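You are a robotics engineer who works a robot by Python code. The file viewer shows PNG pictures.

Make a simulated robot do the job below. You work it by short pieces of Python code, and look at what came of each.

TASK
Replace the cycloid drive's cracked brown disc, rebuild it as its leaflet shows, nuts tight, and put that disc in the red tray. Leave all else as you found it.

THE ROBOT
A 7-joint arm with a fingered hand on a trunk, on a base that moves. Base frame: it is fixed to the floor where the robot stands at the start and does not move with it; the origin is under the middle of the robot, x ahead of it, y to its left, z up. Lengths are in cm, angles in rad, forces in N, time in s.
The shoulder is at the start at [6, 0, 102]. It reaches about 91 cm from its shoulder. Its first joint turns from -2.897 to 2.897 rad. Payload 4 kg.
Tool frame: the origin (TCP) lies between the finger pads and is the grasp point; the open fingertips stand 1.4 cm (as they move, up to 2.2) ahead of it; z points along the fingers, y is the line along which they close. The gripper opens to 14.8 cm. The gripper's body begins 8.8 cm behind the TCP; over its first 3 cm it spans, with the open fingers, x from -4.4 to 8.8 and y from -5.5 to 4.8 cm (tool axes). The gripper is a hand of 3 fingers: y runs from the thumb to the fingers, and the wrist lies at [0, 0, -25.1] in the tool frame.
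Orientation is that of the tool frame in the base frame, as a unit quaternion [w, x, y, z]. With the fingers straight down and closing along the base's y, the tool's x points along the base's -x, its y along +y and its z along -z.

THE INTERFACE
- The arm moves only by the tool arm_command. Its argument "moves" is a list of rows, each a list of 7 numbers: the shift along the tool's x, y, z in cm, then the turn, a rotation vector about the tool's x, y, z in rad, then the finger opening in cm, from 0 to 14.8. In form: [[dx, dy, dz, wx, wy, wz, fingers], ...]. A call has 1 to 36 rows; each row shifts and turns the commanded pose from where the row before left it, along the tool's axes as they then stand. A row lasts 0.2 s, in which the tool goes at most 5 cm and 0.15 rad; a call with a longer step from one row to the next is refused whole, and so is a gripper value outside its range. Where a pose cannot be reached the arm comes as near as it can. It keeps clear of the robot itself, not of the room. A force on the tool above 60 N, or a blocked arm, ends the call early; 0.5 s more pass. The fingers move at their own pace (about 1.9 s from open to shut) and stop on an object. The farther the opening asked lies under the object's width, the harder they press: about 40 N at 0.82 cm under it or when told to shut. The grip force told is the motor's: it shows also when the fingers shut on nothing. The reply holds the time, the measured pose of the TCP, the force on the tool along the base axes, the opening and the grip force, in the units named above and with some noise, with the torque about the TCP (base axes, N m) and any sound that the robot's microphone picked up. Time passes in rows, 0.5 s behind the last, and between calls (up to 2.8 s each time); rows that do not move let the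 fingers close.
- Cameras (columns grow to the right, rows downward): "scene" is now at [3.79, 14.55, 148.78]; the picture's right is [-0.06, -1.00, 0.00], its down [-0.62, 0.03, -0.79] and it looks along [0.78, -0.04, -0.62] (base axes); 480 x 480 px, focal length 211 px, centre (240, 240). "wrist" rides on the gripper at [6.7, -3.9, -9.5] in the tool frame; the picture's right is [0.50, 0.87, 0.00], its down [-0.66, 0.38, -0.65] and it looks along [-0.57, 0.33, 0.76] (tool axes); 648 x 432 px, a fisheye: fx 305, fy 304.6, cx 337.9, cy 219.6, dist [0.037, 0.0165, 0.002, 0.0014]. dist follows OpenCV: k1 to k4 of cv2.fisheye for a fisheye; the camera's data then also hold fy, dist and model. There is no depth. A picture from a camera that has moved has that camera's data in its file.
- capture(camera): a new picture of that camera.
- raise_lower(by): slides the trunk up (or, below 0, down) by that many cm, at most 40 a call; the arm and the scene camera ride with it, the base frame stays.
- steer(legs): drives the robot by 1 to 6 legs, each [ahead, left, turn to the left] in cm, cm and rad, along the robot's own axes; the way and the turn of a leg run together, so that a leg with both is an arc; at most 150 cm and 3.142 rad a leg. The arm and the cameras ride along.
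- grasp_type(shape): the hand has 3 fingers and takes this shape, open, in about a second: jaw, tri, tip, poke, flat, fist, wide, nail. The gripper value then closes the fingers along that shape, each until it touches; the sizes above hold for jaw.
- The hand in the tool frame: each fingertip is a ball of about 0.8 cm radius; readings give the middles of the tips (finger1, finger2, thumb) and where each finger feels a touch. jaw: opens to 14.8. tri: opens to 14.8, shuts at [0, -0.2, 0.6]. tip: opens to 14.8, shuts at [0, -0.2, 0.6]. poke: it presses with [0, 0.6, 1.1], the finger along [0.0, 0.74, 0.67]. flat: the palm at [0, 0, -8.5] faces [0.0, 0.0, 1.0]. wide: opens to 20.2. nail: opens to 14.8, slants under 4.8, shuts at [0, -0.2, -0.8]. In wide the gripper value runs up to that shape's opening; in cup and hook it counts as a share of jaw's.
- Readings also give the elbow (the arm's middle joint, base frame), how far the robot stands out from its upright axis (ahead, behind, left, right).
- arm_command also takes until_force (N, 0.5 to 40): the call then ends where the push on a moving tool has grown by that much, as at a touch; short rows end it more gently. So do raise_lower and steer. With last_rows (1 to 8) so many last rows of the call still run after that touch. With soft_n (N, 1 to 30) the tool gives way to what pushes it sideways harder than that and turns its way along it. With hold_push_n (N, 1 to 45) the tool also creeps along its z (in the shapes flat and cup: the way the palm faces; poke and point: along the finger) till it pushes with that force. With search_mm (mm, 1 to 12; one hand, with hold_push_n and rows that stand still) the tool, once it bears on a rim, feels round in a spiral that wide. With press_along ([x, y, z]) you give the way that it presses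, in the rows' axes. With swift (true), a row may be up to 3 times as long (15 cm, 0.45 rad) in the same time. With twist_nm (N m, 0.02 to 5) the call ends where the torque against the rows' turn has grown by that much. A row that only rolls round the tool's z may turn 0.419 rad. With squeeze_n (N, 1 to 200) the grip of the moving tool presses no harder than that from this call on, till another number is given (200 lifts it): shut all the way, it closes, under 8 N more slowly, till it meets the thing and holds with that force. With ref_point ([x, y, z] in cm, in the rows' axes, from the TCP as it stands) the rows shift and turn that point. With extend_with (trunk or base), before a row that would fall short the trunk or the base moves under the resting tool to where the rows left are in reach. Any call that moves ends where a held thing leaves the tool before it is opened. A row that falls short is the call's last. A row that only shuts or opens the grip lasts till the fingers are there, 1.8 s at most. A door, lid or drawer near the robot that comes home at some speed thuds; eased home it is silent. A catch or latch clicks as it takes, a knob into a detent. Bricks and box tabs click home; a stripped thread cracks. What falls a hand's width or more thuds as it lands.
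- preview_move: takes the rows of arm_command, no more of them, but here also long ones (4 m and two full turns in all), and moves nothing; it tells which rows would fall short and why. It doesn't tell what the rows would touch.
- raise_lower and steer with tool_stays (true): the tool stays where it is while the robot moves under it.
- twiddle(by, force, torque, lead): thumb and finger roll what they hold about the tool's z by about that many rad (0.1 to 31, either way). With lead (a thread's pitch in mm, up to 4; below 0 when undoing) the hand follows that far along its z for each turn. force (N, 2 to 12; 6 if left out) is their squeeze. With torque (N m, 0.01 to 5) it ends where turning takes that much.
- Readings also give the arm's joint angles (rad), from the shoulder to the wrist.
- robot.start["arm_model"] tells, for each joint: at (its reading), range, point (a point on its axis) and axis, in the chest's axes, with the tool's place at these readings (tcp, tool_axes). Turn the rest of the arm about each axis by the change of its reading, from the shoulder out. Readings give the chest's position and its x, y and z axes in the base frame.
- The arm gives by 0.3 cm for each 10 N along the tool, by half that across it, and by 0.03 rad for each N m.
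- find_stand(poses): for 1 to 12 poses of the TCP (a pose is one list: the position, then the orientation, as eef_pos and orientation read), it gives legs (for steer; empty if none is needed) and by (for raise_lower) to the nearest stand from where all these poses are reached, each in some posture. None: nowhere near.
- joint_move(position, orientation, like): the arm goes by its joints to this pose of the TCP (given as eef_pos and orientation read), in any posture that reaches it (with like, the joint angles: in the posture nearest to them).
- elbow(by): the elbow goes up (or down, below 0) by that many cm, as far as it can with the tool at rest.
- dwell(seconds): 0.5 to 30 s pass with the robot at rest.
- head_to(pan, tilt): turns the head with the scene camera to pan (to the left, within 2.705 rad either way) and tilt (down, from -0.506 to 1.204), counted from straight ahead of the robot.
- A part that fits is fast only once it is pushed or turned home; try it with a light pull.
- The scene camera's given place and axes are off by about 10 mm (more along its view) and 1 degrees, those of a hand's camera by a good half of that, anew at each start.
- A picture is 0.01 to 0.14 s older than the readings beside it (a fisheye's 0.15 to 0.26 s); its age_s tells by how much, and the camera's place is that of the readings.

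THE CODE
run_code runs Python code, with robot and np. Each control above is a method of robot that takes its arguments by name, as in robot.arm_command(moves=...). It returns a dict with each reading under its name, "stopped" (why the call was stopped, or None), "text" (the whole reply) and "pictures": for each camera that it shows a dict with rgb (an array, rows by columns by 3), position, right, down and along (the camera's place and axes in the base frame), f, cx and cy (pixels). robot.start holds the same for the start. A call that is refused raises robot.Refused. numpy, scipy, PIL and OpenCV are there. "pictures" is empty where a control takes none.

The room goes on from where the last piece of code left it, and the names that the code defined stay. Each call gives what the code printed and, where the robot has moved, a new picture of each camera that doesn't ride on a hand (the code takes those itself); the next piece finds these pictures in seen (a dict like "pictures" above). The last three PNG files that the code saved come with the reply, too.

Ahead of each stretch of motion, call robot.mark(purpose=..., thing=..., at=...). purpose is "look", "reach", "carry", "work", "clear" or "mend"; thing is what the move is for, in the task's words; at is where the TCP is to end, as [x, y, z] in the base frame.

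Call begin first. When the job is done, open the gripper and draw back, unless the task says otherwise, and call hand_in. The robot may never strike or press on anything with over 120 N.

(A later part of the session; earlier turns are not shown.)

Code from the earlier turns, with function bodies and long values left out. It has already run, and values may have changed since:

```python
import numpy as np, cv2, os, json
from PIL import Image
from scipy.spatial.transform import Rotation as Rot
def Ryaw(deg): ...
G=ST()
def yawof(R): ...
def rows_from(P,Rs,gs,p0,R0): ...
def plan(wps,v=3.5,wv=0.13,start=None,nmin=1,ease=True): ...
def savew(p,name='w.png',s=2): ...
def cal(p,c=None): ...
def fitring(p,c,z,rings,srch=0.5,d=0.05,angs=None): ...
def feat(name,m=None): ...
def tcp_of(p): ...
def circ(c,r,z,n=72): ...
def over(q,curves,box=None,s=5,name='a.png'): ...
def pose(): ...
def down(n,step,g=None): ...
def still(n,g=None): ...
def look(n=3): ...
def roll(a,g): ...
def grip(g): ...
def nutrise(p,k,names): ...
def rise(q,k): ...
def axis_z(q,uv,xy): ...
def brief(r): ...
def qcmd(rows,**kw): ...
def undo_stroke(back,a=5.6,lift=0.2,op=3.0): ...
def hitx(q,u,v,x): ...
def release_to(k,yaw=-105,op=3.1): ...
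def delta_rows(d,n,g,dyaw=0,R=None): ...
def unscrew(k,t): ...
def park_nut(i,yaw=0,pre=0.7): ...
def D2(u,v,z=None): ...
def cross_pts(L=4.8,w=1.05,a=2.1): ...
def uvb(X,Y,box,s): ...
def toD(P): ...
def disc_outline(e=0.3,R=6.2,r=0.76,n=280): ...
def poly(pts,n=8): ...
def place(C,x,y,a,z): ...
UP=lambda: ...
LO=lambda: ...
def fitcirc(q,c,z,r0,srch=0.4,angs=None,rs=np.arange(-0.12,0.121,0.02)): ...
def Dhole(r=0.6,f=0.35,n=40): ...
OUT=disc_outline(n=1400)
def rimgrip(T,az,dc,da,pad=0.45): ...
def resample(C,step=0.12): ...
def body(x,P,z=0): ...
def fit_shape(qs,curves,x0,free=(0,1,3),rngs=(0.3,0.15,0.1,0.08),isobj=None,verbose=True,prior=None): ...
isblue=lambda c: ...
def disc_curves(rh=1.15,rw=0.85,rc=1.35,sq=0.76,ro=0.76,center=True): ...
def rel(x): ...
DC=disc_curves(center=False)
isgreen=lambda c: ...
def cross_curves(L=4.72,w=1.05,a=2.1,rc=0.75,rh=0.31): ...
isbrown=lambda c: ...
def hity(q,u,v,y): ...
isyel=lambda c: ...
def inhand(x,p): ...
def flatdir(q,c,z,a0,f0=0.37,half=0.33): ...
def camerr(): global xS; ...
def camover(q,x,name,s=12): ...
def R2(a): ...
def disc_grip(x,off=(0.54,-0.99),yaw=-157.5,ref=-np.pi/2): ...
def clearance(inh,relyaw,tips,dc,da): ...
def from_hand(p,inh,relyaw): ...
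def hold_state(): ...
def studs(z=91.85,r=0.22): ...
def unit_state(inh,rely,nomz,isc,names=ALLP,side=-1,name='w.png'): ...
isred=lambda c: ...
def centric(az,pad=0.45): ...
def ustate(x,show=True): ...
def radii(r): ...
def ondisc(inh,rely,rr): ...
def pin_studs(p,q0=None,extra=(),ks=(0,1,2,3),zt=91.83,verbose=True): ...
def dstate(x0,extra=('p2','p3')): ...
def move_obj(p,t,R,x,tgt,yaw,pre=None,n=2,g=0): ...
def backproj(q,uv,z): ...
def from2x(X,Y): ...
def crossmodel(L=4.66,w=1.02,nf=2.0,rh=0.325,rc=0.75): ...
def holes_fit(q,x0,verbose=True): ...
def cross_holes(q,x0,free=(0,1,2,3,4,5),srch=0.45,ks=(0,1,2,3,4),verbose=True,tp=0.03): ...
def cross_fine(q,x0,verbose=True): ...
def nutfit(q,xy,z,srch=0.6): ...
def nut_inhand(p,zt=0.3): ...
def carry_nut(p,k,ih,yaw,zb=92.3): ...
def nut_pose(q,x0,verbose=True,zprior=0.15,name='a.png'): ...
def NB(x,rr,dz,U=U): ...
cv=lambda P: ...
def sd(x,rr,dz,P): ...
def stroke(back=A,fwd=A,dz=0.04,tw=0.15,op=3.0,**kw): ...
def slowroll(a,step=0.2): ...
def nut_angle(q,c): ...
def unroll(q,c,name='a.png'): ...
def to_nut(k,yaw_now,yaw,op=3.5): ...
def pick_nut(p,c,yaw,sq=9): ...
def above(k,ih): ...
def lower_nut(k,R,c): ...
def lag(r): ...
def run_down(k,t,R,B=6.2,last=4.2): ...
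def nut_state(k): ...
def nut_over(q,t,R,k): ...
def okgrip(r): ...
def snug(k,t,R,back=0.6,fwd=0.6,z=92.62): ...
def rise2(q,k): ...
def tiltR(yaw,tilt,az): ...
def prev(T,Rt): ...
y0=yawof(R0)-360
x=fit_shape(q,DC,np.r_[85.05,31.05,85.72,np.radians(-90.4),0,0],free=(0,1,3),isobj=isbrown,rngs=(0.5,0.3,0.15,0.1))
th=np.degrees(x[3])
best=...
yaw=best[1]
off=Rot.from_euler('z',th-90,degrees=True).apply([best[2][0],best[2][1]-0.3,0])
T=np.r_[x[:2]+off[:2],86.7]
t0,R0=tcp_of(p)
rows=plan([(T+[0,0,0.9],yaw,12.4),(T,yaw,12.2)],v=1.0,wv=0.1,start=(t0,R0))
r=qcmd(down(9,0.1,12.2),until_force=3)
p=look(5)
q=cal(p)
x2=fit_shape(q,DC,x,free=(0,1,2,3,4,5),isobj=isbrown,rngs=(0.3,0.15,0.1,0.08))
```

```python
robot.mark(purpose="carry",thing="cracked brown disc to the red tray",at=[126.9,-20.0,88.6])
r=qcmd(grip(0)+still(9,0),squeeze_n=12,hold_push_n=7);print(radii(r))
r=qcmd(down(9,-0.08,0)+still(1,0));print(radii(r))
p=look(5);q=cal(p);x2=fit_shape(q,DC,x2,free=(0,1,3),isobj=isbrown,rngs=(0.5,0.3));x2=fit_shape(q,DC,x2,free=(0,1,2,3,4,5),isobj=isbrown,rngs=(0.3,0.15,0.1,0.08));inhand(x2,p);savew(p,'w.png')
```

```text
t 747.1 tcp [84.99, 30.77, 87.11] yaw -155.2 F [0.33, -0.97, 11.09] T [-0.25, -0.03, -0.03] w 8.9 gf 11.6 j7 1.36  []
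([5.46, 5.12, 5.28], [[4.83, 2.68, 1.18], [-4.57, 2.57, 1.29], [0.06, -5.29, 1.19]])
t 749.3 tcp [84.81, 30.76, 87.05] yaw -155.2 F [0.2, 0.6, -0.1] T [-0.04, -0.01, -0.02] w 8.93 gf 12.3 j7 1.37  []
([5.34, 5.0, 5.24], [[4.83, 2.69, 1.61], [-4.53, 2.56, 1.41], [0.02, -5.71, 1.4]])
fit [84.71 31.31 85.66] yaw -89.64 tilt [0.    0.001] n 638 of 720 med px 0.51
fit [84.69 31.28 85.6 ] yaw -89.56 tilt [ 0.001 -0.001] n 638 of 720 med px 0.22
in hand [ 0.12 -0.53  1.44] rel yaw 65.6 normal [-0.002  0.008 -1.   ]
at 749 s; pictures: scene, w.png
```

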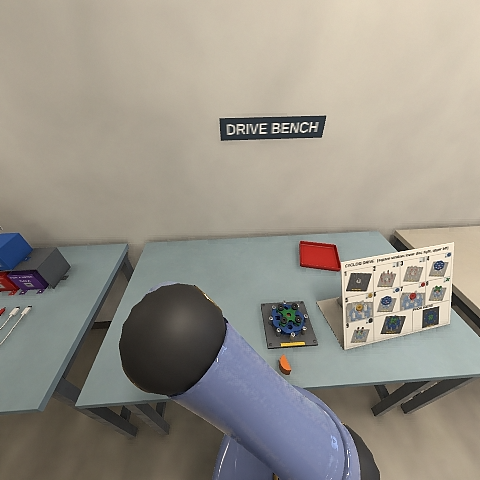

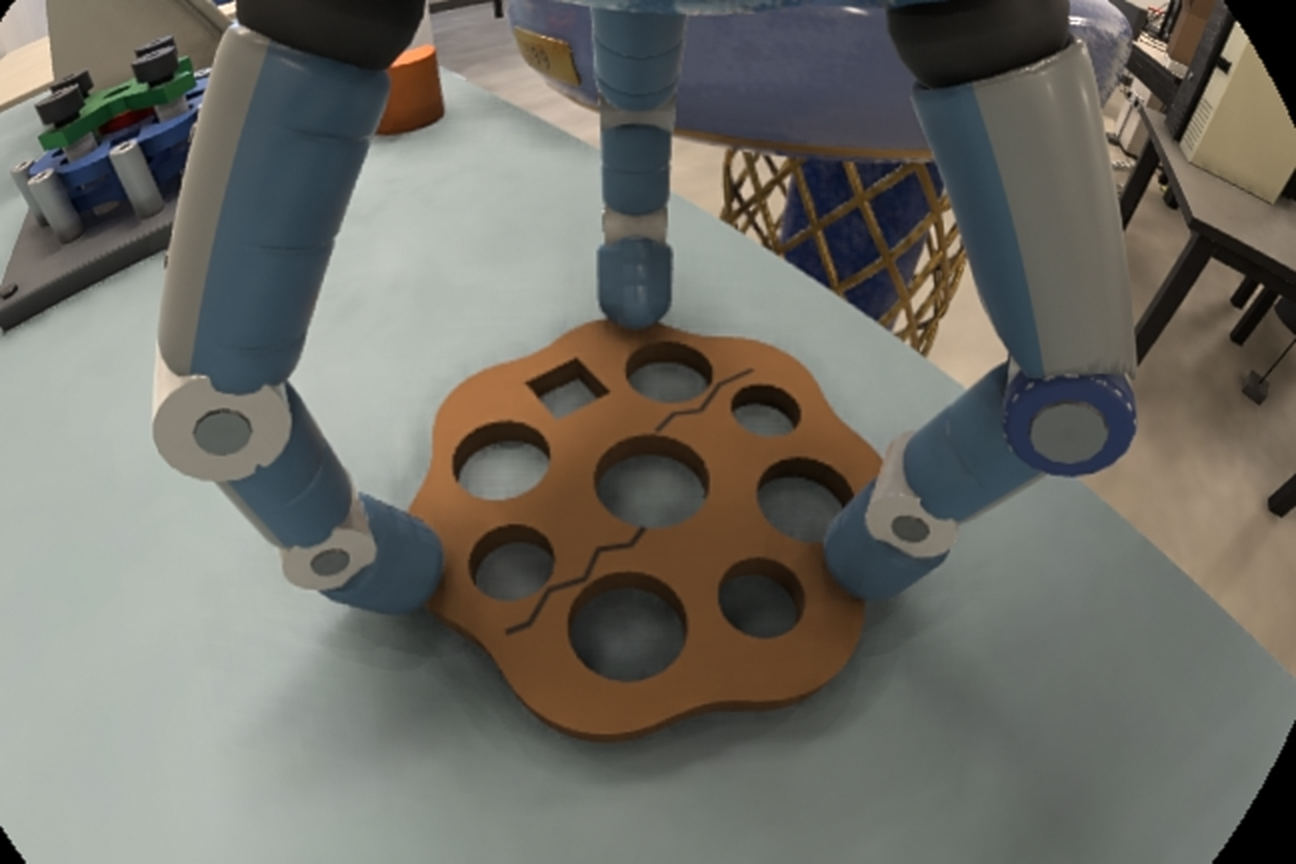

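```python
r=qcmd(down(3,-0.12,0)+down(3,-0.28,0)+still(2,0));print(radii(r))
def brown(inh,rely,name='w.png'):
    p=look(5);q=cal(p);t,R=tcp_of(p);savew(p,name)
    Rb=R*Ryaw(0).inv()*Rot.from_euler('z',rely,degrees=True);zb=Rb.apply([0,0,1]);ax=np.cross([0,0,1],zb);tl=ax/max(np.linalg.norm(ax),1e-9)*np.arcsin(min(1,np.linalg.norm(ax)))
    yb=(Rot.from_rotvec(tl).inv()*Rb).as_rotvec()[2]
    x=fit_shape(q,DC,np.r_[t+R.apply(inh),yb,tl[:2]],free=(0,1,2,3,4,5),isobj=isbrown,rngs=(0.3,0.15,0.1,0.08));inhand(x,p);return p,q,t,R,x
inhB=np.array([0.12,-0.53,1.44]);relB=65.6
p,q,t,R,x=brown(inhB,relB)
```

```text
t 751.0 tcp [84.92, 30.77, 88.23] yaw -155.1 F [0.07, 0.03, -0.57] T [0.0, 0.0, -0.03] w 8.93 gf 12.3 j7 1.391  []
([5.34, 5.0, 5.24], [[4.8, 2.71, 1.49], [-4.52, 2.57, 1.47], [-0.01, -5.7, 1.42]])
fit [84.8  31.3  86.78] yaw -89.57 tilt [ 0.005 -0.001] n 621 of 720 med px 0.24
in hand [ 0.11 -0.54  1.44] rel yaw 65.5 normal [-0.004  0.01  -1.   ]
at 751 s; pictures: scene, w.png
```

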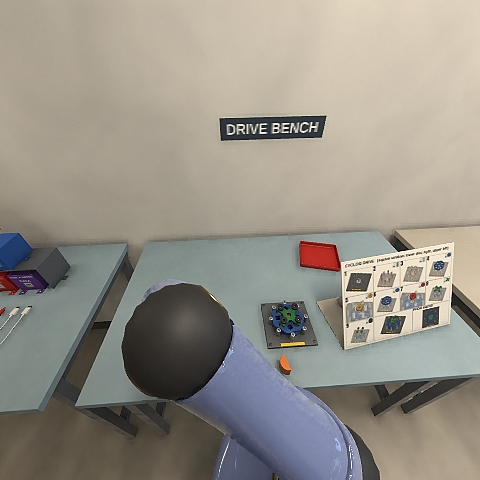

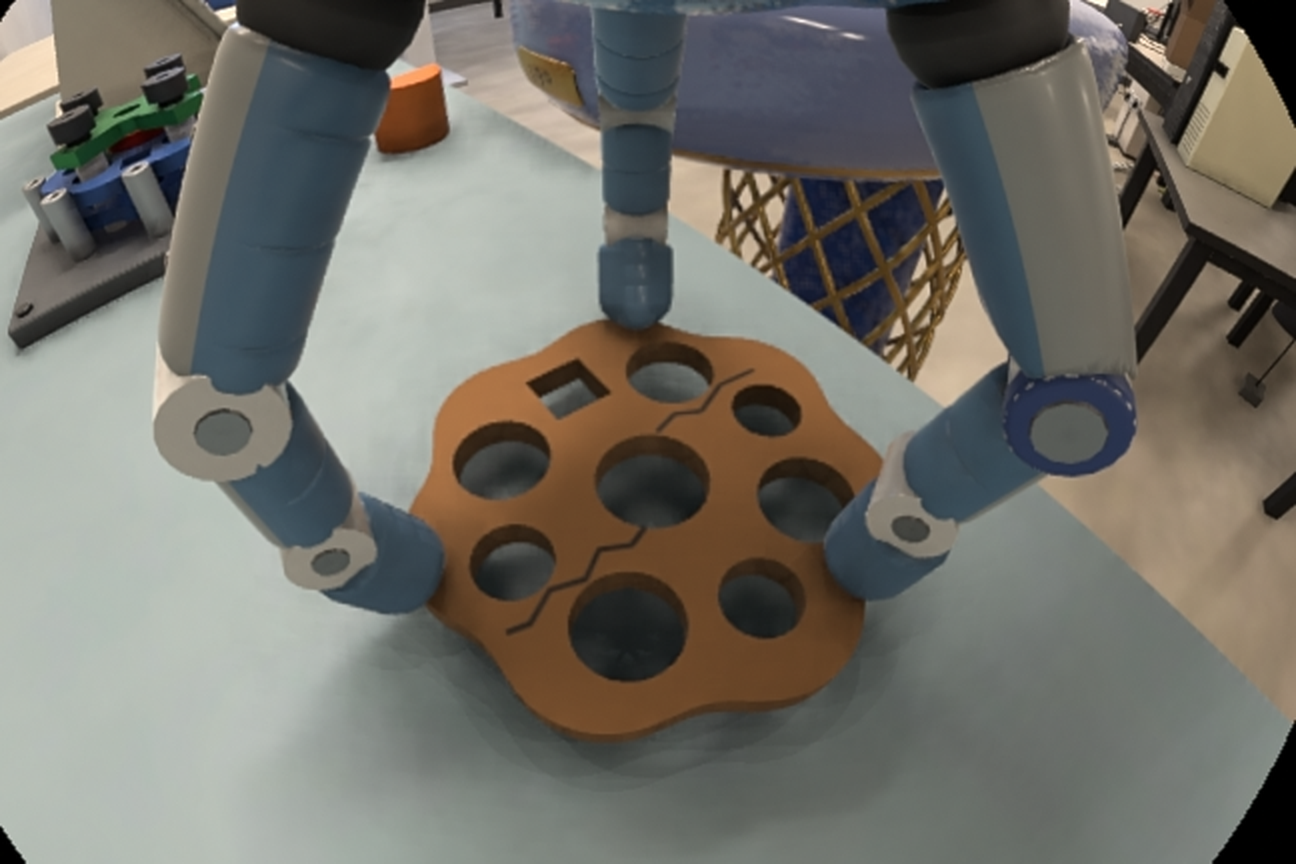

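```python
t0,R0=tcp_of(p)
rows=plan([([90,30.2,89.3],-154,0),([102,25.5,89.6],-152,0),([113,16.5,89.8],tiltR(-150,1,10),0),([120,4.5,90.6],tiltR(-149,7,-5),0),([123.3,-5.5,92.0],tiltR(-148,13,-13),0)],v=2.6,wv=0.06,start=(t0,R0))
rows=[[a/3 for a in rows[0][:6]]+[0],[a*2/3 for a in rows[0][:6]]+[0]]+rows[1:]+still(2,0)
pv=robot.preview_move(moves=rows)['text'];print(len(rows),pv)
if 'every row is in reach' in pv:
    r=qcmd(rows);print(radii(r))
    p,q,t,R,x=brown(inhB,relB);print(r['joint angles'],r['elbow'])
```

```text
27 every row is in reach
fingertips at the last pose, as now bent (base frame): [[128.7, -5.1, 92.5], [121.1, -9.9, 91.1], [120.8, -1.1, 90.6]]
t 753.3 tcp [99.89, 26.43, 89.58] yaw -152.2 F [-0.5, -0.1, -0.2] T [0.0, 0.03, -0.01] w 5.2 gf 0.0 j7 1.15 stopped in row 10: the held thing left the tool; the commanded pose is now the measured one []
([3.18, 2.98, 3.65], None)
fit [99.9  27.11 88.24] yaw -90.89 tilt [0.079 0.036] n 76 of 720 med px 0.46
in hand [ 0.2  -0.47  1.35] rel yaw 61.3 normal [-0.01   0.084 -0.996]
[-0.913, 0.738, -0.585, 1.747, 0.534, 0.826, 1.15] [74.17, 23.1, 134.51]
at 754 s; pictures: scene, w.png
```

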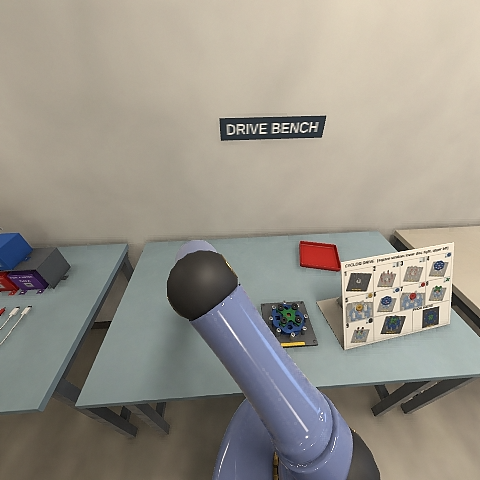

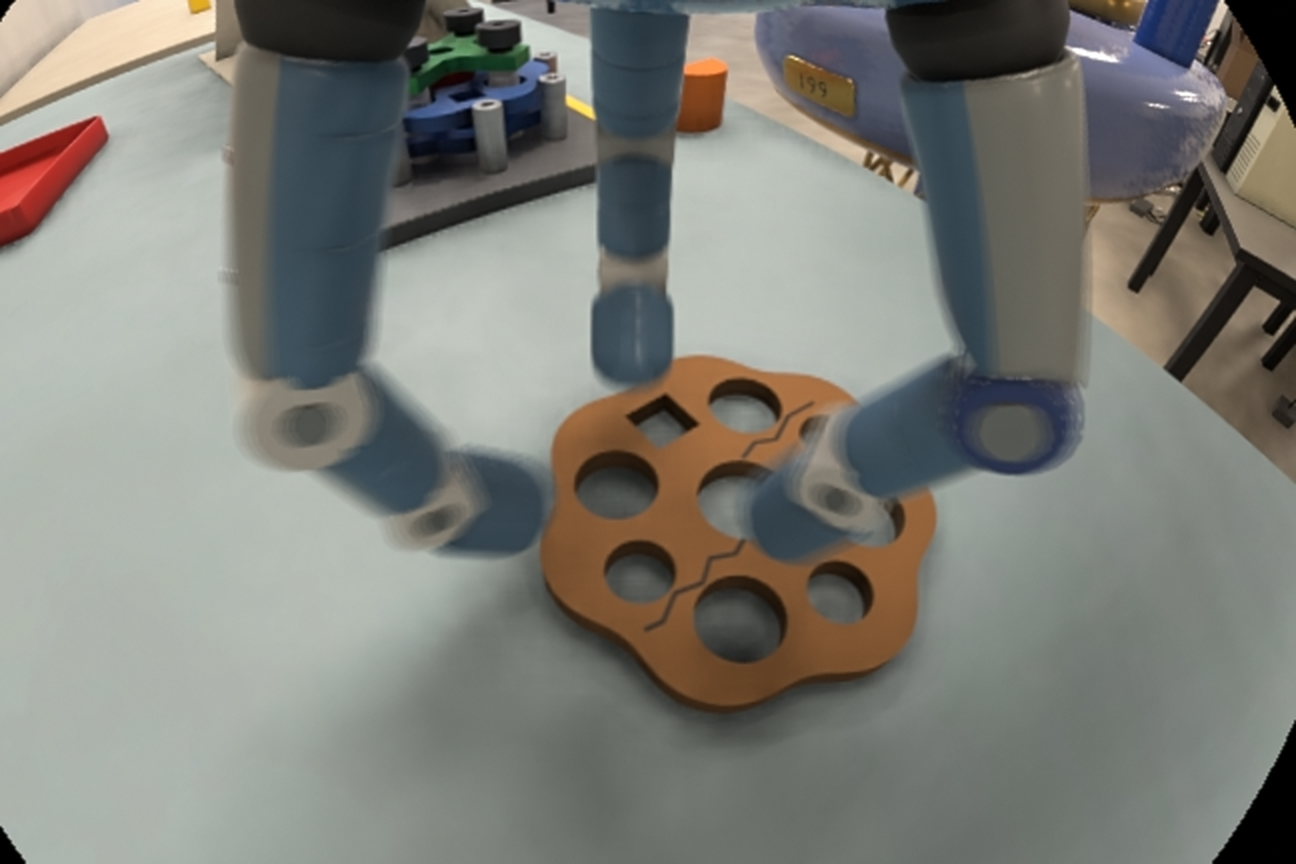

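```python
cB=backproj(q,from2x(743,500),85.7);wB=backproj(q,from2x(661,420),85.7);aB=np.arctan2(*(wB-cB)[[1,0]]);print(cB,np.degrees(aB))
x=fit_shape(q,DC,np.r_[cB,aB,0,0],free=(0,1,3),isobj=isbrown,rngs=(0.5,0.3,0.15,0.1))
def centric_pose(x,y0):
    th=np.degrees(x[3]);best=None
    for yaw in np.arange(y0-8.5,y0+8.6,0.5):
        az=np.radians(yaw+30-th+90);y=centric(az,pad=0.1);o=rimgrip(y[:2],az,(0,0.3),np.pi/2,pad=0.3);e=np.abs(o[:,1]).max()
        if best is None or e<best[0]: best=(e,yaw,y,o[:,1])
    off=Rot.from_euler('z',th-90,degrees=True).apply([best[2][0],best[2][1]-0.3,0]);print(best)
    return x[:2]+off[:2],best[1]
xy,yaw=centric_pose(x,-150);print(xy,yaw)
robot.mark(purpose="mend",thing="cracked brown disc: pick it up again",at=[xy[0],xy[1],86.4])
t0,R0=tcp_of(p);G.grip=G.r['width']
rows=plan([([xy[0],xy[1],89.2],yaw,12.8)],v=0.6,wv=0.05,start=(t0,R0))
rows=[a[:6]+[12.8] for a in rows]+still(3,12.8)
r=qcmd(rows)
p=look(5);q=cal(p);savew(p,'w.png');x=fit_shape(q,DC,x,free=(0,1,3),isobj=isbrown,rngs=(0.4,0.3,0.15,0.1));inhand(x,p)
```

```text
[97.00675549 27.61700414 85.7       ] -85.82921729644518
fit [96.94 27.59 85.7 ] yaw -85.11 tilt [0. 0.] n 580 of 720 med px 0.47
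(np.float64(6.081801900900788), np.float64(-150.0), array([-0.16402882,  0.62599703,  5.6064207 ]), array([-6.0818019 ,  5.21114826,  0.95996546]))
[97.12819964 27.27760935] -150.0
t 756.2 tcp [96.93, 27.4, 89.27] yaw -150.1 F [-0.27, -0.19, 0.08] T [0.04, 0.02, 0.0] w 12.77 gf 0.1 j7 1.145  []
fit [96.75 27.64 85.7 ] yaw -85.22 tilt [0. 0.] n 714 of 720 med px 0.30
in hand [-0.04 -0.28  3.57] rel yaw 64.9 normal [-0.    -0.004 -1.   ]
at 756 s; pictures: scene, w.png
```

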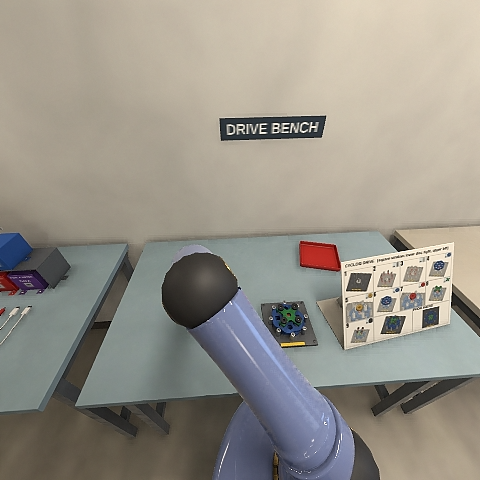

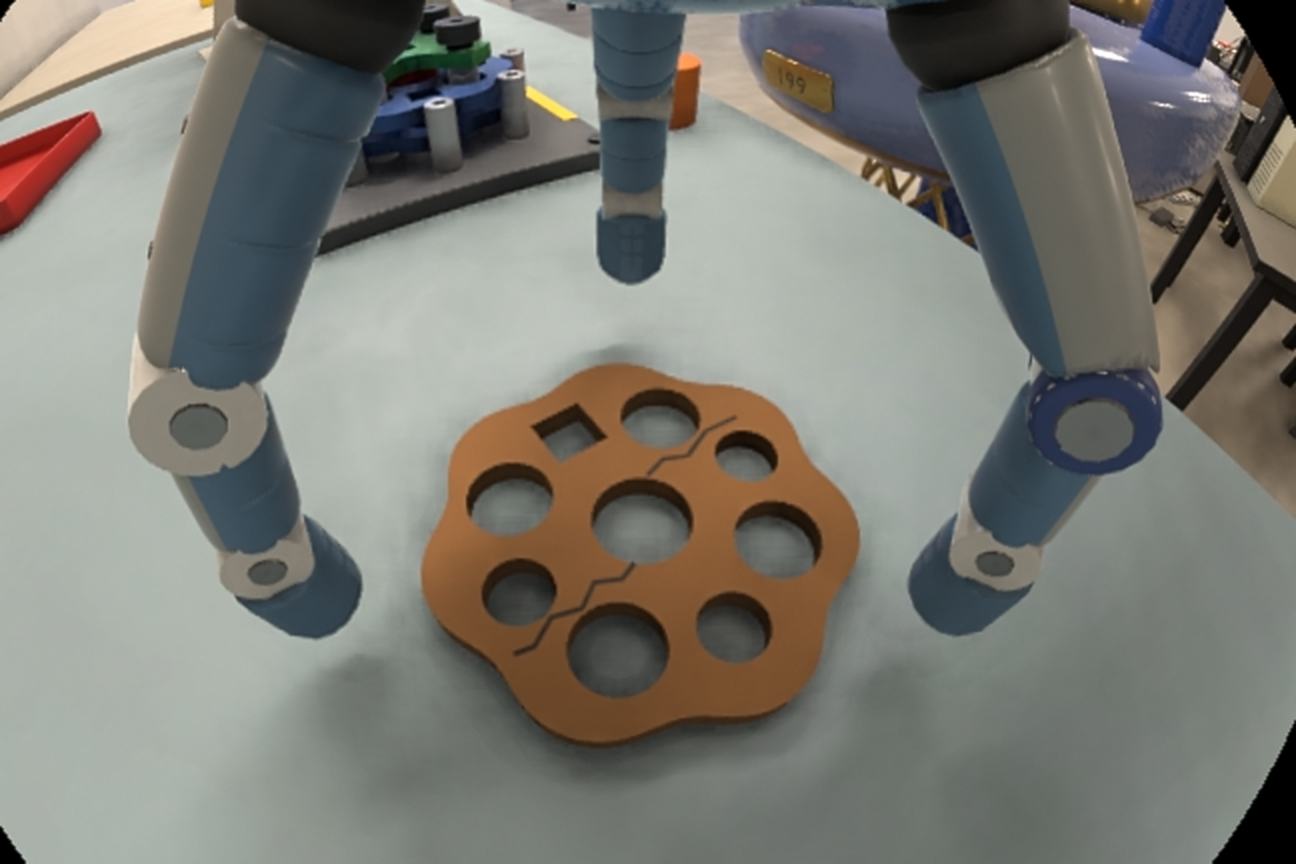

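```python
import inspect
p=look(5);savew(p,'w.png')
s=robot.capture(camera='scene')['pictures']['scene']
Image.fromarray(s['rgb']).resize((960,960),Image.LANCZOS).save('s.png')
print(tcp_of(p)[0],yawof(tcp_of(p)[1]))
print(centric_pose(x,-150))
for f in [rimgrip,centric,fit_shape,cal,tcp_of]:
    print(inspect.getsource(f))
print(DC if not callable(DC) else 'fn')
```

```text
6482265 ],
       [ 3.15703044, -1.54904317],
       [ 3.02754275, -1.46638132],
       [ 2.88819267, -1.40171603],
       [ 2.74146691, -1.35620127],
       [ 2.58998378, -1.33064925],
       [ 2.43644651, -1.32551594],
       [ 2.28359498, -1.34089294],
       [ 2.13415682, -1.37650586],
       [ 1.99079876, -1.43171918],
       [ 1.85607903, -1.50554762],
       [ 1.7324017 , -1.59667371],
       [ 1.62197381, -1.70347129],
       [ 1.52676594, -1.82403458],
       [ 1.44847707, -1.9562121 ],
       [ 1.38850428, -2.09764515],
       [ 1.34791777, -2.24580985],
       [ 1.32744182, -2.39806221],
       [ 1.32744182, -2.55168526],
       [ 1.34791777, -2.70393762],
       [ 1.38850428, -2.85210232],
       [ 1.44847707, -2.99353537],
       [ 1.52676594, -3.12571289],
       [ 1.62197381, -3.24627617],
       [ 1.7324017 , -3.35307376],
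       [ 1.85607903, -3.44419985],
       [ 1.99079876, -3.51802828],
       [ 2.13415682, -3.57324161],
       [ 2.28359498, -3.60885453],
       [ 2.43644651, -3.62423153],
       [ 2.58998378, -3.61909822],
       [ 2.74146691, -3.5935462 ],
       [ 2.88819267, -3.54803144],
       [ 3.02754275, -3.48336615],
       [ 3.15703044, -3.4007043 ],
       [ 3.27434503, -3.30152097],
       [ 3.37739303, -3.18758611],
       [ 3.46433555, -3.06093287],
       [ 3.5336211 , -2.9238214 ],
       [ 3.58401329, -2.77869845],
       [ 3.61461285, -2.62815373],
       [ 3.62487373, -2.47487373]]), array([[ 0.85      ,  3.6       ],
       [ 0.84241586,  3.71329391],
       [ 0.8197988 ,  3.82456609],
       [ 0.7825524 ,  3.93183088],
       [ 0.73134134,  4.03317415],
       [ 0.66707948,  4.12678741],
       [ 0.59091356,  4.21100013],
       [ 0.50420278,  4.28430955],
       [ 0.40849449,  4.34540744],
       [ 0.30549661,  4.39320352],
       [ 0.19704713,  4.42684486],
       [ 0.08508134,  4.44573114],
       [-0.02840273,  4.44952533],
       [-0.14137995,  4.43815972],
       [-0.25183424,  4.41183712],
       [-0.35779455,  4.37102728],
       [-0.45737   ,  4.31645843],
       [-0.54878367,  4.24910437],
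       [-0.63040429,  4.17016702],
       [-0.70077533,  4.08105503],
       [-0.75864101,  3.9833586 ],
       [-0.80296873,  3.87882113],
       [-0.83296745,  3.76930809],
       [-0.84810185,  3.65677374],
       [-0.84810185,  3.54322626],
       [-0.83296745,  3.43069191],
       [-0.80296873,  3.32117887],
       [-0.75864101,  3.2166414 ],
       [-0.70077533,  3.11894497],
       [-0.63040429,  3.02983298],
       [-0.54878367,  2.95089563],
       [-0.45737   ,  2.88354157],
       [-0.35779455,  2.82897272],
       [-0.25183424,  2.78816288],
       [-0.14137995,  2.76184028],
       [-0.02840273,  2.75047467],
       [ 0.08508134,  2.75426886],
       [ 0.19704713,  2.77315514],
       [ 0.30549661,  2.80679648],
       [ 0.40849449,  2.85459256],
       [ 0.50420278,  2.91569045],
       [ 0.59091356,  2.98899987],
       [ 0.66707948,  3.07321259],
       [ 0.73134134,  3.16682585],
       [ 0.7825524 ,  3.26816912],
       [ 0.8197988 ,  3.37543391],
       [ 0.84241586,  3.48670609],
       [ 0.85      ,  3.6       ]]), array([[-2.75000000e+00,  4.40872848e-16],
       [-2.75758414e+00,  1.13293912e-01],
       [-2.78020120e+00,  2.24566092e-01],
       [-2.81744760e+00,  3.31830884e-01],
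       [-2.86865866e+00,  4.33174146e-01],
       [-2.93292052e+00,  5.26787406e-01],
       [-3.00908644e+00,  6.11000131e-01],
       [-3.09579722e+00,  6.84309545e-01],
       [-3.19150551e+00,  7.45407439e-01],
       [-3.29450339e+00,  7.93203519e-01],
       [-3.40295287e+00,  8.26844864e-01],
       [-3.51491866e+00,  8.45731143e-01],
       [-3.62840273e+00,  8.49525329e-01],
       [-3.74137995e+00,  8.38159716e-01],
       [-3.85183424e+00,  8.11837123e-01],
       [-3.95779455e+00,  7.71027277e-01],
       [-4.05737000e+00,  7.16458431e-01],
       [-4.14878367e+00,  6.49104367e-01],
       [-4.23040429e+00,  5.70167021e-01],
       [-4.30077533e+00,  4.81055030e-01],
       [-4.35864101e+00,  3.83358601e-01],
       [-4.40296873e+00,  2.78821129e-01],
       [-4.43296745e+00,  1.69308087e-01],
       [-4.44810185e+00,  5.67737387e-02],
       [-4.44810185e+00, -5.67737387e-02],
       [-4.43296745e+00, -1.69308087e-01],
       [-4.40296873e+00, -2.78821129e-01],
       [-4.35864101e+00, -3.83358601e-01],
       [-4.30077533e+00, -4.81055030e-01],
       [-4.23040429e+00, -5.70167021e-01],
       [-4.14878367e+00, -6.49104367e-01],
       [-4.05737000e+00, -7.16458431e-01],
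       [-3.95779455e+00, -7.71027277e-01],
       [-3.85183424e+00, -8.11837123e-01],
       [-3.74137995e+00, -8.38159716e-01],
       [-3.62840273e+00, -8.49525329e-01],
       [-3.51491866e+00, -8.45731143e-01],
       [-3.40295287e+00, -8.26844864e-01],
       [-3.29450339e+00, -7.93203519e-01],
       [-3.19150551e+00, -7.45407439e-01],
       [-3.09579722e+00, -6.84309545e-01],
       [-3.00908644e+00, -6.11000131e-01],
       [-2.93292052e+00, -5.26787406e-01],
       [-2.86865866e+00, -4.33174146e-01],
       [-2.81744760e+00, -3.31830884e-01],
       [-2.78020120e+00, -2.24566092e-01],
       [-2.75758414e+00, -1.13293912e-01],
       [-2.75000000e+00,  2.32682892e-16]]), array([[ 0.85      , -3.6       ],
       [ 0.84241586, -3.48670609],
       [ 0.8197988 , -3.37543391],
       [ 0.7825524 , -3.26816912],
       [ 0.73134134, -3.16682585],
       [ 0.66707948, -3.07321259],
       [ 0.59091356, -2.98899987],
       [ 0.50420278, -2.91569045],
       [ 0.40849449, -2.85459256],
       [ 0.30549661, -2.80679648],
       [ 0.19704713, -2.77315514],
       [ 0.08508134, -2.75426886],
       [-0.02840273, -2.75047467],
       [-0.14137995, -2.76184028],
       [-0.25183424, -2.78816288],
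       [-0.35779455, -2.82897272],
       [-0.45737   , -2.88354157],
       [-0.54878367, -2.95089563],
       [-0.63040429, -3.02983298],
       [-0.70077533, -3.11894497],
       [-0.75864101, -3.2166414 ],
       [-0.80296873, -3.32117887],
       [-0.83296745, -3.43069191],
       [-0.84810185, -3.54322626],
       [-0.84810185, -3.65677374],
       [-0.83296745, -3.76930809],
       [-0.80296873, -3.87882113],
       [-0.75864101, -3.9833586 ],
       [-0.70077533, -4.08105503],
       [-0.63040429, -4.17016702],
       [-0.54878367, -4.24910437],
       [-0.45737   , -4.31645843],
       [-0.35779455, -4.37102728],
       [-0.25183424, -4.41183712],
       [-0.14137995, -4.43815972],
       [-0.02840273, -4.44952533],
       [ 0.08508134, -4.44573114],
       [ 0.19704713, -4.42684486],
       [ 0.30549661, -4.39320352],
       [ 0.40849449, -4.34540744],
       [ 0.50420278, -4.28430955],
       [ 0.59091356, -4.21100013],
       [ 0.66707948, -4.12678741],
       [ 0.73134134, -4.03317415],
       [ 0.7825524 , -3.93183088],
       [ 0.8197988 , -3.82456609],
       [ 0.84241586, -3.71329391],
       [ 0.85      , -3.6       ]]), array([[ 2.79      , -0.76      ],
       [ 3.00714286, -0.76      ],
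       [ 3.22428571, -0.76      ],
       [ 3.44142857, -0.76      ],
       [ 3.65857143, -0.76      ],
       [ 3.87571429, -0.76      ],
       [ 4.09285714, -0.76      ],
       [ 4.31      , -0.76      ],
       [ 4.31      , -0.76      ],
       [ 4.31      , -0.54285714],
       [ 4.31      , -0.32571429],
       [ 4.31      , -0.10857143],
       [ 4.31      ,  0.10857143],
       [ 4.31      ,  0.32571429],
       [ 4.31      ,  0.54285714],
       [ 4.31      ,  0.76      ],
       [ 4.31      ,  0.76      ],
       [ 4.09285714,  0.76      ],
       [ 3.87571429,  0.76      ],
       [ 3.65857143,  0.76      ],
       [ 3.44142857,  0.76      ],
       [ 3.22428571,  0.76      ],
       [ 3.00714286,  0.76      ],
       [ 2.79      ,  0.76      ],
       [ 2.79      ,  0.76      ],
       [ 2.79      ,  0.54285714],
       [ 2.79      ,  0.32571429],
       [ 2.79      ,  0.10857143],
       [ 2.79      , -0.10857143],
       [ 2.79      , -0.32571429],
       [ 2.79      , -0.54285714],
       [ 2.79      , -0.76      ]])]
at 756 s; pictures: w.png, s.png
```

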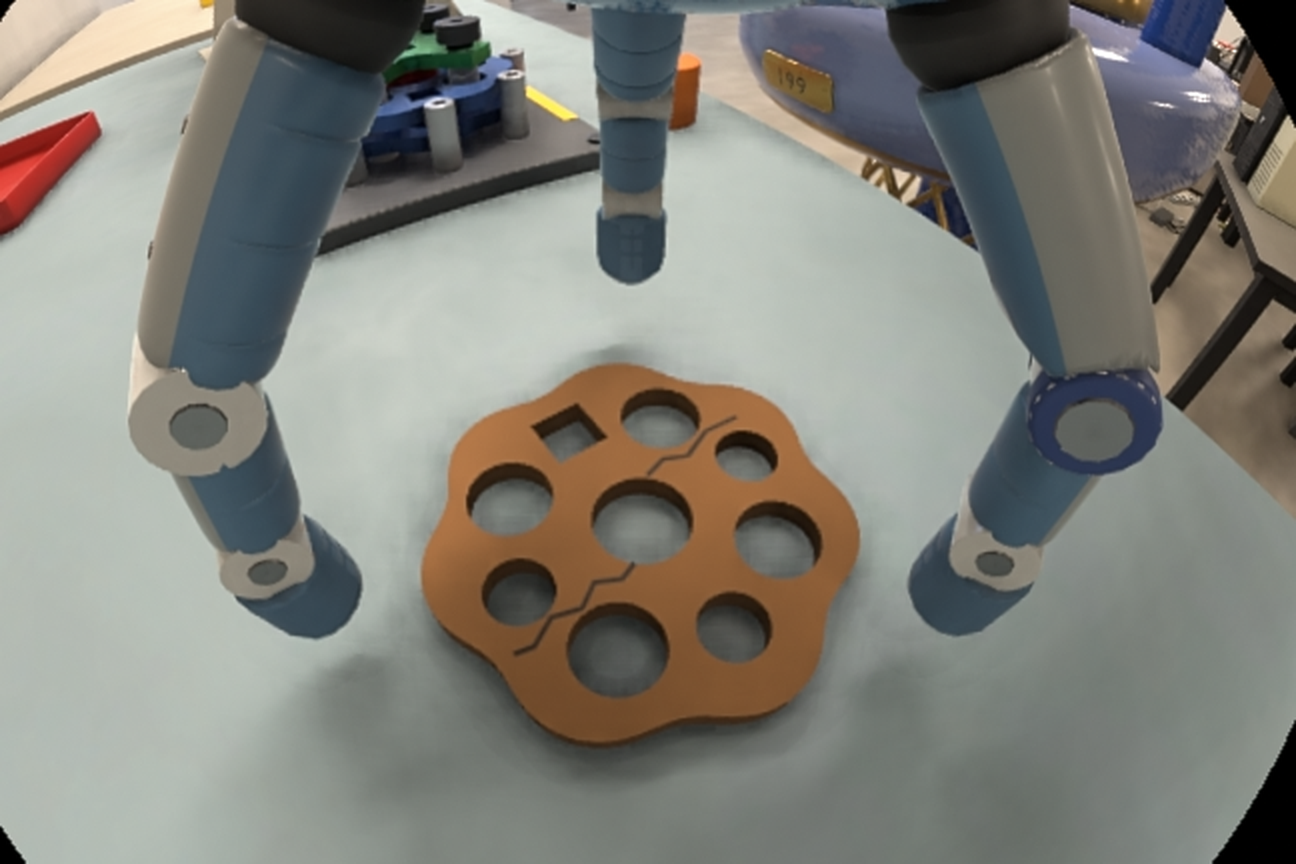

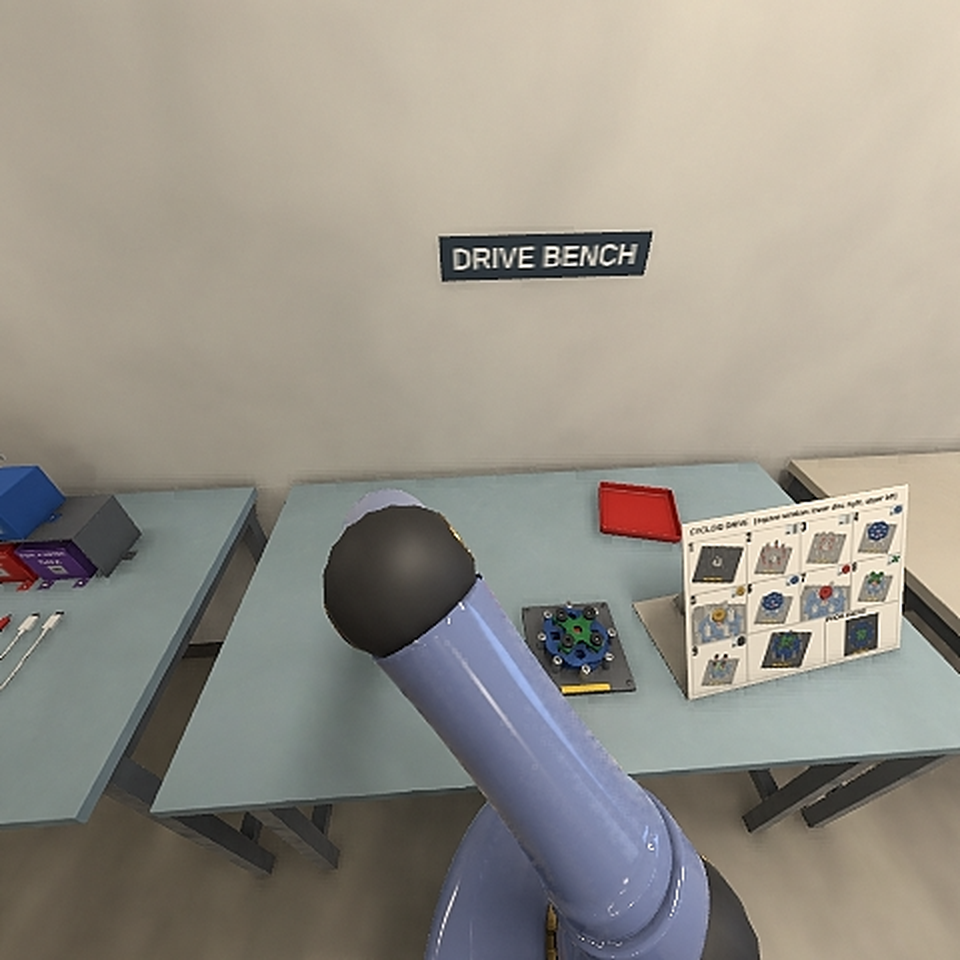

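```python
print(tcp_of(p)[0],yawof(tcp_of(p)[1]))
print(centric_pose(x,-150))
print(inhB,relB)
for r in G.log[-14:]:
    print(r['clock'],r['eef_pos'],r['width'],r['gripper_force'],r['force'],r['fingertips'],r['stopped'])
```

```text
[96.92747478 27.39807839 89.26649013] -150.10910523734952
(np.float64(3.9916701540953494), np.float64(-149.0), array([-0.15380648,  0.63139337,  5.60638454]), array([-2.39139503,  3.31895817, -3.99167015]))
(array([96.92840217, 27.31963058]), np.float64(-149.0))
[ 0.12 -0.53  1.44] 65.6
727.4 [97.57, -2.19, 92.61] 0.83 15.9 [2.4, -2.1, 1.8] [[1.14, 0.79, 0.51], [-1.1, 0.48, 0.63], [0.03, -1.29, 0.64]] None
730.1 [97.6, -2.03, 92.41] 0.99 13.9 [2.2, -0.9, 0.2] [[1.24, 0.78, 0.42], [-1.15, 0.51, 0.48], [0.0, -1.25, 0.56]] None
732.9 [97.48, -2.03, 92.48] 3.0 0.0 [-0.9, 0.6, 1.6] [[1.88, 1.09, 0.59], [-2.04, 1.11, 0.59], [0.03, -2.33, 0.57]] None
734.2 [97.47, -2.05, 92.47] 1.51 14.8 [0.2, -1.4, 0.4] [[1.38, 0.83, 0.53], [-1.08, 0.56, 0.5], [-0.01, -1.31, 0.46]] None
735.1 [97.49, -1.98, 92.48] 1.43 15.3 [-0.4, 2.3, -0.2] [[1.37, 0.47, 0.44], [-0.71, 0.8, 0.42], [0.0, -1.26, 0.51]] None
737.5 [97.44, -2.08, 96.51] 5.97 0.1 [0.8, -0.1, 0.1] [[3.31, 1.85, 0.59], [-3.27, 1.94, 0.58], [-0.03, -3.83, 0.66]] None
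741.5 [85.52, 31.08, 89.38] 12.97 0.0 [0.6, -0.2, -0.3] [[6.33, 3.61, 0.56], [-6.27, 3.6, 0.61], [0.01, -7.3, 0.6]] None
742.9 [85.05, 30.68, 86.55] 11.82 0.1 [-0.1, -0.1, -0.1] [[5.89, 3.39, 0.57], [-5.92, 3.42, 0.62], [-0.05, -6.81, 0.6]] None
744.2 [84.98, 30.61, 86.38] 12.35 0.0 [0.9, 0.2, 2.1] [[6.02, 3.42, 0.56], [-5.99, 3.48, 0.63], [-0.04, -6.95, 0.66]] stopped in row 4: the force on the tool changed by as much as was asked; the commanded pose now lies on the row's line, as far along as the tool got
747.1 [84.93, 30.66, 86.9] 8.9 11.6 [0.9, -2.4, 19.5] [[4.81, 2.59, 0.6], [-4.49, 2.47, 0.53], [-0.06, -5.28, 0.57]] None
749.3 [84.81, 30.74, 87.08] 8.93 12.3 [0.2, 0.6, -0.1] [[4.71, 2.52, 0.58], [-4.39, 2.39, 0.6], [-0.02, -5.24, 0.62]] None
751.0 [85.09, 30.71, 88.33] 8.93 12.3 [0.6, 0.1, -0.8] [[4.71, 2.52, 0.58], [-4.39, 2.39, 0.6], [-0.02, -5.24, 0.62]] None
753.3 [99.91, 26.56, 89.55] 5.2 0.0 [-0.5, -0.1, -0.2] [[2.72, 1.65, 0.53], [-2.58, 1.5, 0.56], [0.0, -3.65, 0.6]] stopped in row 10: the held thing left the tool; the commanded pose is now the measured one
756.2 [97.16, 27.32, 89.24] 12.77 0.1 [0.5, 0.6, -0.6] [[6.2, 3.59, 0.59], [-6.28, 3.65, 0.53], [0.09, -7.2, 0.62]] None
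at 756 s; pictures: none, as the robot has not moved
```

```python
for r in G.log:
    if 262<r['clock']<322:
        print(r['clock'],r['eef_pos'],'w',r['width'],'gf',r['gripper_force'],'F',r['force'],r.get('mean force'),r['shape'],(r['stopped'] or '')[:30])
        if r.get('touch'): print('      tips',r['fingertips'],'touch',r.get('touch'))
for r in G.log:
    if 420<r['clock']<430:
        print(r['clock'],r['eef_pos'],'w',r['width'],'gf',r['gripper_force'],'F',r['force'],r.get('mean force'),r['shape'],(r['stopped'] or '')[:30])
        if r.get('touch'): print('      tips',r['fingertips'],'touch',r.get('touch'))
rr=np.linalg.norm(OUT[:,:2],axis=1);print(rr.min(),rr.max())
```

```text
263.2 [94.4, 1.67, 92.71] w 13.79 gf 0.1 F [0.9, -0.7, -0.8] [0.19, 0.07, -0.33] tip 
265.1 [94.33, 1.45, 89.45] w 13.79 gf 0.1 F [0.4, 0.2, 0.3] None tip 
268.5 [94.45, 1.49, 89.53] w 10.58 gf 13.9 F [2.9, 1.6, -0.6] [0.65, 0.23, -0.08] tip 
      tips [[4.83, 2.72, 0.67], [-5.89, 3.38, 0.66], [-0.09, -5.59, 0.59]] touch [[4.44, 2.51, 0.63], [-5.52, 3.01, 0.67], [-0.15, -5.15, 0.47]]
271.4 [94.41, 1.57, 91.64] w 10.56 gf 13.5 F [-0.5, -0.7, -1.3] None tip 
      tips [[4.78, 2.73, 0.61], [-5.88, 3.39, 0.76], [-0.09, -5.59, 0.59]] touch [[4.38, 2.51, 0.57], [-5.46, 3.06, 0.72], [-0.08, -5.01, 0.58]]
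275.5 [99.91, 26.91, 87.21] w 10.52 gf 14.0 F [0.6, 0.9, -0.3] None tip 
      tips [[4.78, 2.73, 0.61], [-5.81, 3.37, 0.71], [-0.09, -5.59, 0.59]] touch [[4.32, 2.39, 0.59], [-5.51, 3.09, 0.76], [-0.23, -5.11, 0.58]]
277.8 [99.83, 26.98, 86.57] w 10.52 gf 14.0 F [0.7, -0.4, -1.1] None tip stopped in row 9: the force on
      tips [[4.78, 2.73, 0.61], [-5.81, 3.37, 0.71], [-0.09, -5.59, 0.59]] touch [[4.31, 2.59, 0.64], [-5.52, 2.98, 0.71], [-0.16, -5.13, 0.64]]
282.2 [96.05, 0.18, 94.22] w 4.64 gf 0.0 F [-0.1, -0.2, -0.8] [-0.06, 0.16, -0.02] tip 
284.5 [95.5, -0.88, 91.72] w 13.7 gf 0.0 F [0.4, 0.1, 0.4] [0.06, 0.31, 0.23] tip 
286.6 [95.61, -1.09, 87.86] w 13.7 gf 0.1 F [-0.2, 0.2, -0.4] None tip 
289.5 [95.6, -1.06, 87.88] w 10.44 gf 14.5 F [0.0, 0.8, 0.3] [-0.03, 0.33, -0.1] tip 
      tips [[5.99, 3.42, 0.62], [-4.75, 2.62, 0.62], [-0.02, -5.68, 0.67]] touch [[5.47, 3.23, 0.59], [-4.23, 2.44, 0.62], [0.05, -5.22, 0.54]]
292.7 [95.54, -1.01, 91.32] w 10.42 gf 14.0 F [0.2, -0.3, -2.0] None tip 
      tips [[5.99, 3.42, 0.62], [-4.75, 2.62, 0.62], [-0.02, -5.68, 0.67]] touch [[5.55, 3.29, 0.71], [-4.17, 2.57, 0.56], [0.11, -5.21, 0.61]]
297.1 [86.02, 29.78, 87.31] w 10.4 gf 13.7 F [-0.5, -0.2, -2.3] None tip 
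      tips [[5.95, 3.46, 0.59], [-4.73, 2.71, 0.54], [-0.03, -5.62, 0.62]] touch [[5.51, 3.37, 0.6], [-4.21, 2.56, 0.66], [0.1, -5.06, 0.6]]
299.5 [85.81, 29.99, 86.57] w 10.4 gf 14.2 F [0.0, 0.6, -1.2] None tip stopped in row 9: the force on
      tips [[5.95, 3.46, 0.59], [-4.73, 2.71, 0.54], [-0.03, -5.62, 0.62]] touch [[5.43, 3.33, 0.67], [-4.19, 2.57, 0.6], [0.06, -5.07, 0.54]]
302.5 [86.67, 26.69, 96.73] w 14.69 gf 0.0 F [0.9, -0.7, -0.2] None tip 
309.2 [120.43, 0.72, 90.85] w 14.69 gf 0.1 F [0.7, -0.6, 0.2] [0.52, -0.24, -0.27] tip 
312.4 [122.1, 0.51, 86.78] w 14.69 gf 0.0 F [0.1, 0.5, -0.1] None tip 
316.1 [108.59, 2.99, 86.44] w 11.32 gf 0.1 F [0.3, -0.7, 0.6] [-0.23, 0.07, -0.07] tip 
320.2 [85.16, 31.08, 90.24] w 4.18 gf 0.0 F [0.3, 0.4, 0.7] [0.07, -0.05, -0.56] tip 
421.1 [94.21, 2.13, 91.13] w 10.47 gf 13.4 F [0.0, 0.3, 0.0] [-0.01, -0.33, 0.04] tip 
      tips [[4.47, 2.33, 0.54], [-6.1, 3.45, 0.65], [-0.01, -5.55, 0.61]] touch [[4.02, 2.16, 0.63], [-5.66, 3.3, 0.71], [-0.31, -5.2, 0.6]]
422.2 [94.8, 2.06, 91.2] w 10.39 gf 12.7 F [0.7, 0.4, -1.7] [0.33, -0.01, -0.77] tip 
      tips [[4.41, 2.52, 0.59], [-6.19, 3.38, 0.68], [-0.04, -5.74, 0.61]] touch [[3.95, 2.28, 0.63], [-5.69, 3.27, 0.72], [-0.19, -5.21, 0.58]]
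423.8 [94.86, 2.18, 90.52] w 10.35 gf 13.2 F [1.1, 0.8, -0.7] None tip 
      tips [[4.41, 2.52, 0.59], [-6.19, 3.38, 0.68], [-0.04, -5.74, 0.61]] touch [[3.84, 2.34, 0.67], [-5.83, 3.14, 0.63], [-0.29, -5.21, 0.57]]
426.7 [94.78, 2.17, 89.38] w 10.35 gf 13.0 F [0.5, -0.6, 2.2] None tip stopped in row 10: the force o
      tips [[4.41, 2.52, 0.59], [-6.14, 3.48, 0.7], [0.03, -5.57, 0.66]] touch [[3.94, 2.41, 0.61], [-5.77, 3.18, 0.72], [-0.29, -5.19, 0.67]]
429.4 [94.83, 2.1, 93.58] w 12.55 gf 0.1 F [0.3, 0.1, -0.1] None tip 
5.140000000000001 5.73999939622357
at 756 s; pictures: none, as the robot has not moved
```

```python
robot.mark(purpose='mend',thing='cracked brown disc',at=[96.93,27.32,86.4])
rows=plan([((96.93,27.32,86.75),-149.0,12.1)],v=0.5,ease=False)+down(8,0.08,12.1)
print(len(rows))
r=qcmd(rows,until_force=2.0)
print(r['fingertips'],r.get('touch'))
```

```text
14
t 759.0 tcp [97.03, 27.33, 86.47] yaw -149.1 F [0.7, 0.5, 0.8] T [-0.06, 0.01, -0.01] w 12.01 gf 0.0 j7 1.108 stopped in row 11: the force on the tool changed by as much as was asked; the commanded pose now lies on the row's line, as far along as the tool got []
[[5.95, 3.52, 0.58], [-5.89, 3.44, 0.57], [-0.01, -6.76, 0.61]] [None, [-6.53, 3.35, 1.46], None]
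at 759 s; pictures: scene
```

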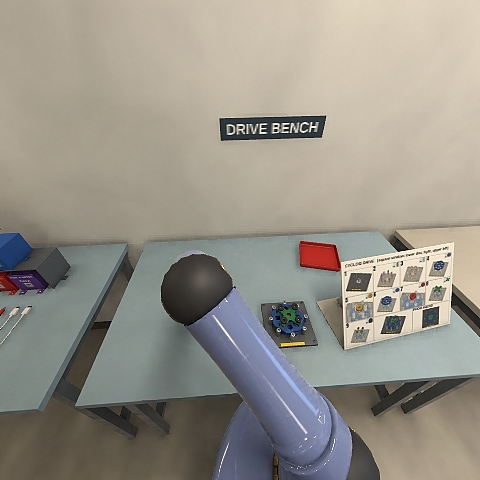

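```python
r=qcmd(grip(8.5)+still(4,8.5),squeeze_n=5)
print(r['fingertips'],r.get('touch'),r['force'],r['eef_pos'])
p,q,t,R,x=brown(R.inv().apply(x[:3]-pose()[0]) if False else pose()[1].inv().apply(x[:3]-pose()[0]),np.degrees(x[3])-yawof(pose()[1]))
print(x)
```

```text
t 760.3 tcp [97.03, 27.32, 86.52] yaw -149.1 F [0.15, -0.33, 1.49] T [-0.09, -0.04, 0.01] w 10.1 gf 5.2 j7 1.11  []
[[5.02, 2.81, 0.72], [-5.09, 2.9, 0.58], [-0.01, -5.91, 0.65]] [[4.73, 2.69, 0.66], [-4.91, 2.8, 0.71], [0.0, -5.3, 0.72]] [0.2, 0.1, 2.6] [97.08, 27.34, 86.41]
fit [96.84 27.42 85.66] yaw -85.24 tilt [ 0.    -0.003] n 676 of 720 med px 0.21
in hand [-0.11 -0.18  0.86] rel yaw 63.8 normal [ 0.004  0.004 -1.   ]
[ 9.68412304e+01  2.74192507e+01  8.56634214e+01 -1.48775401e+00
  1.44904660e-04 -2.69454744e-03]
at 760 s; pictures: scene, w.png
```

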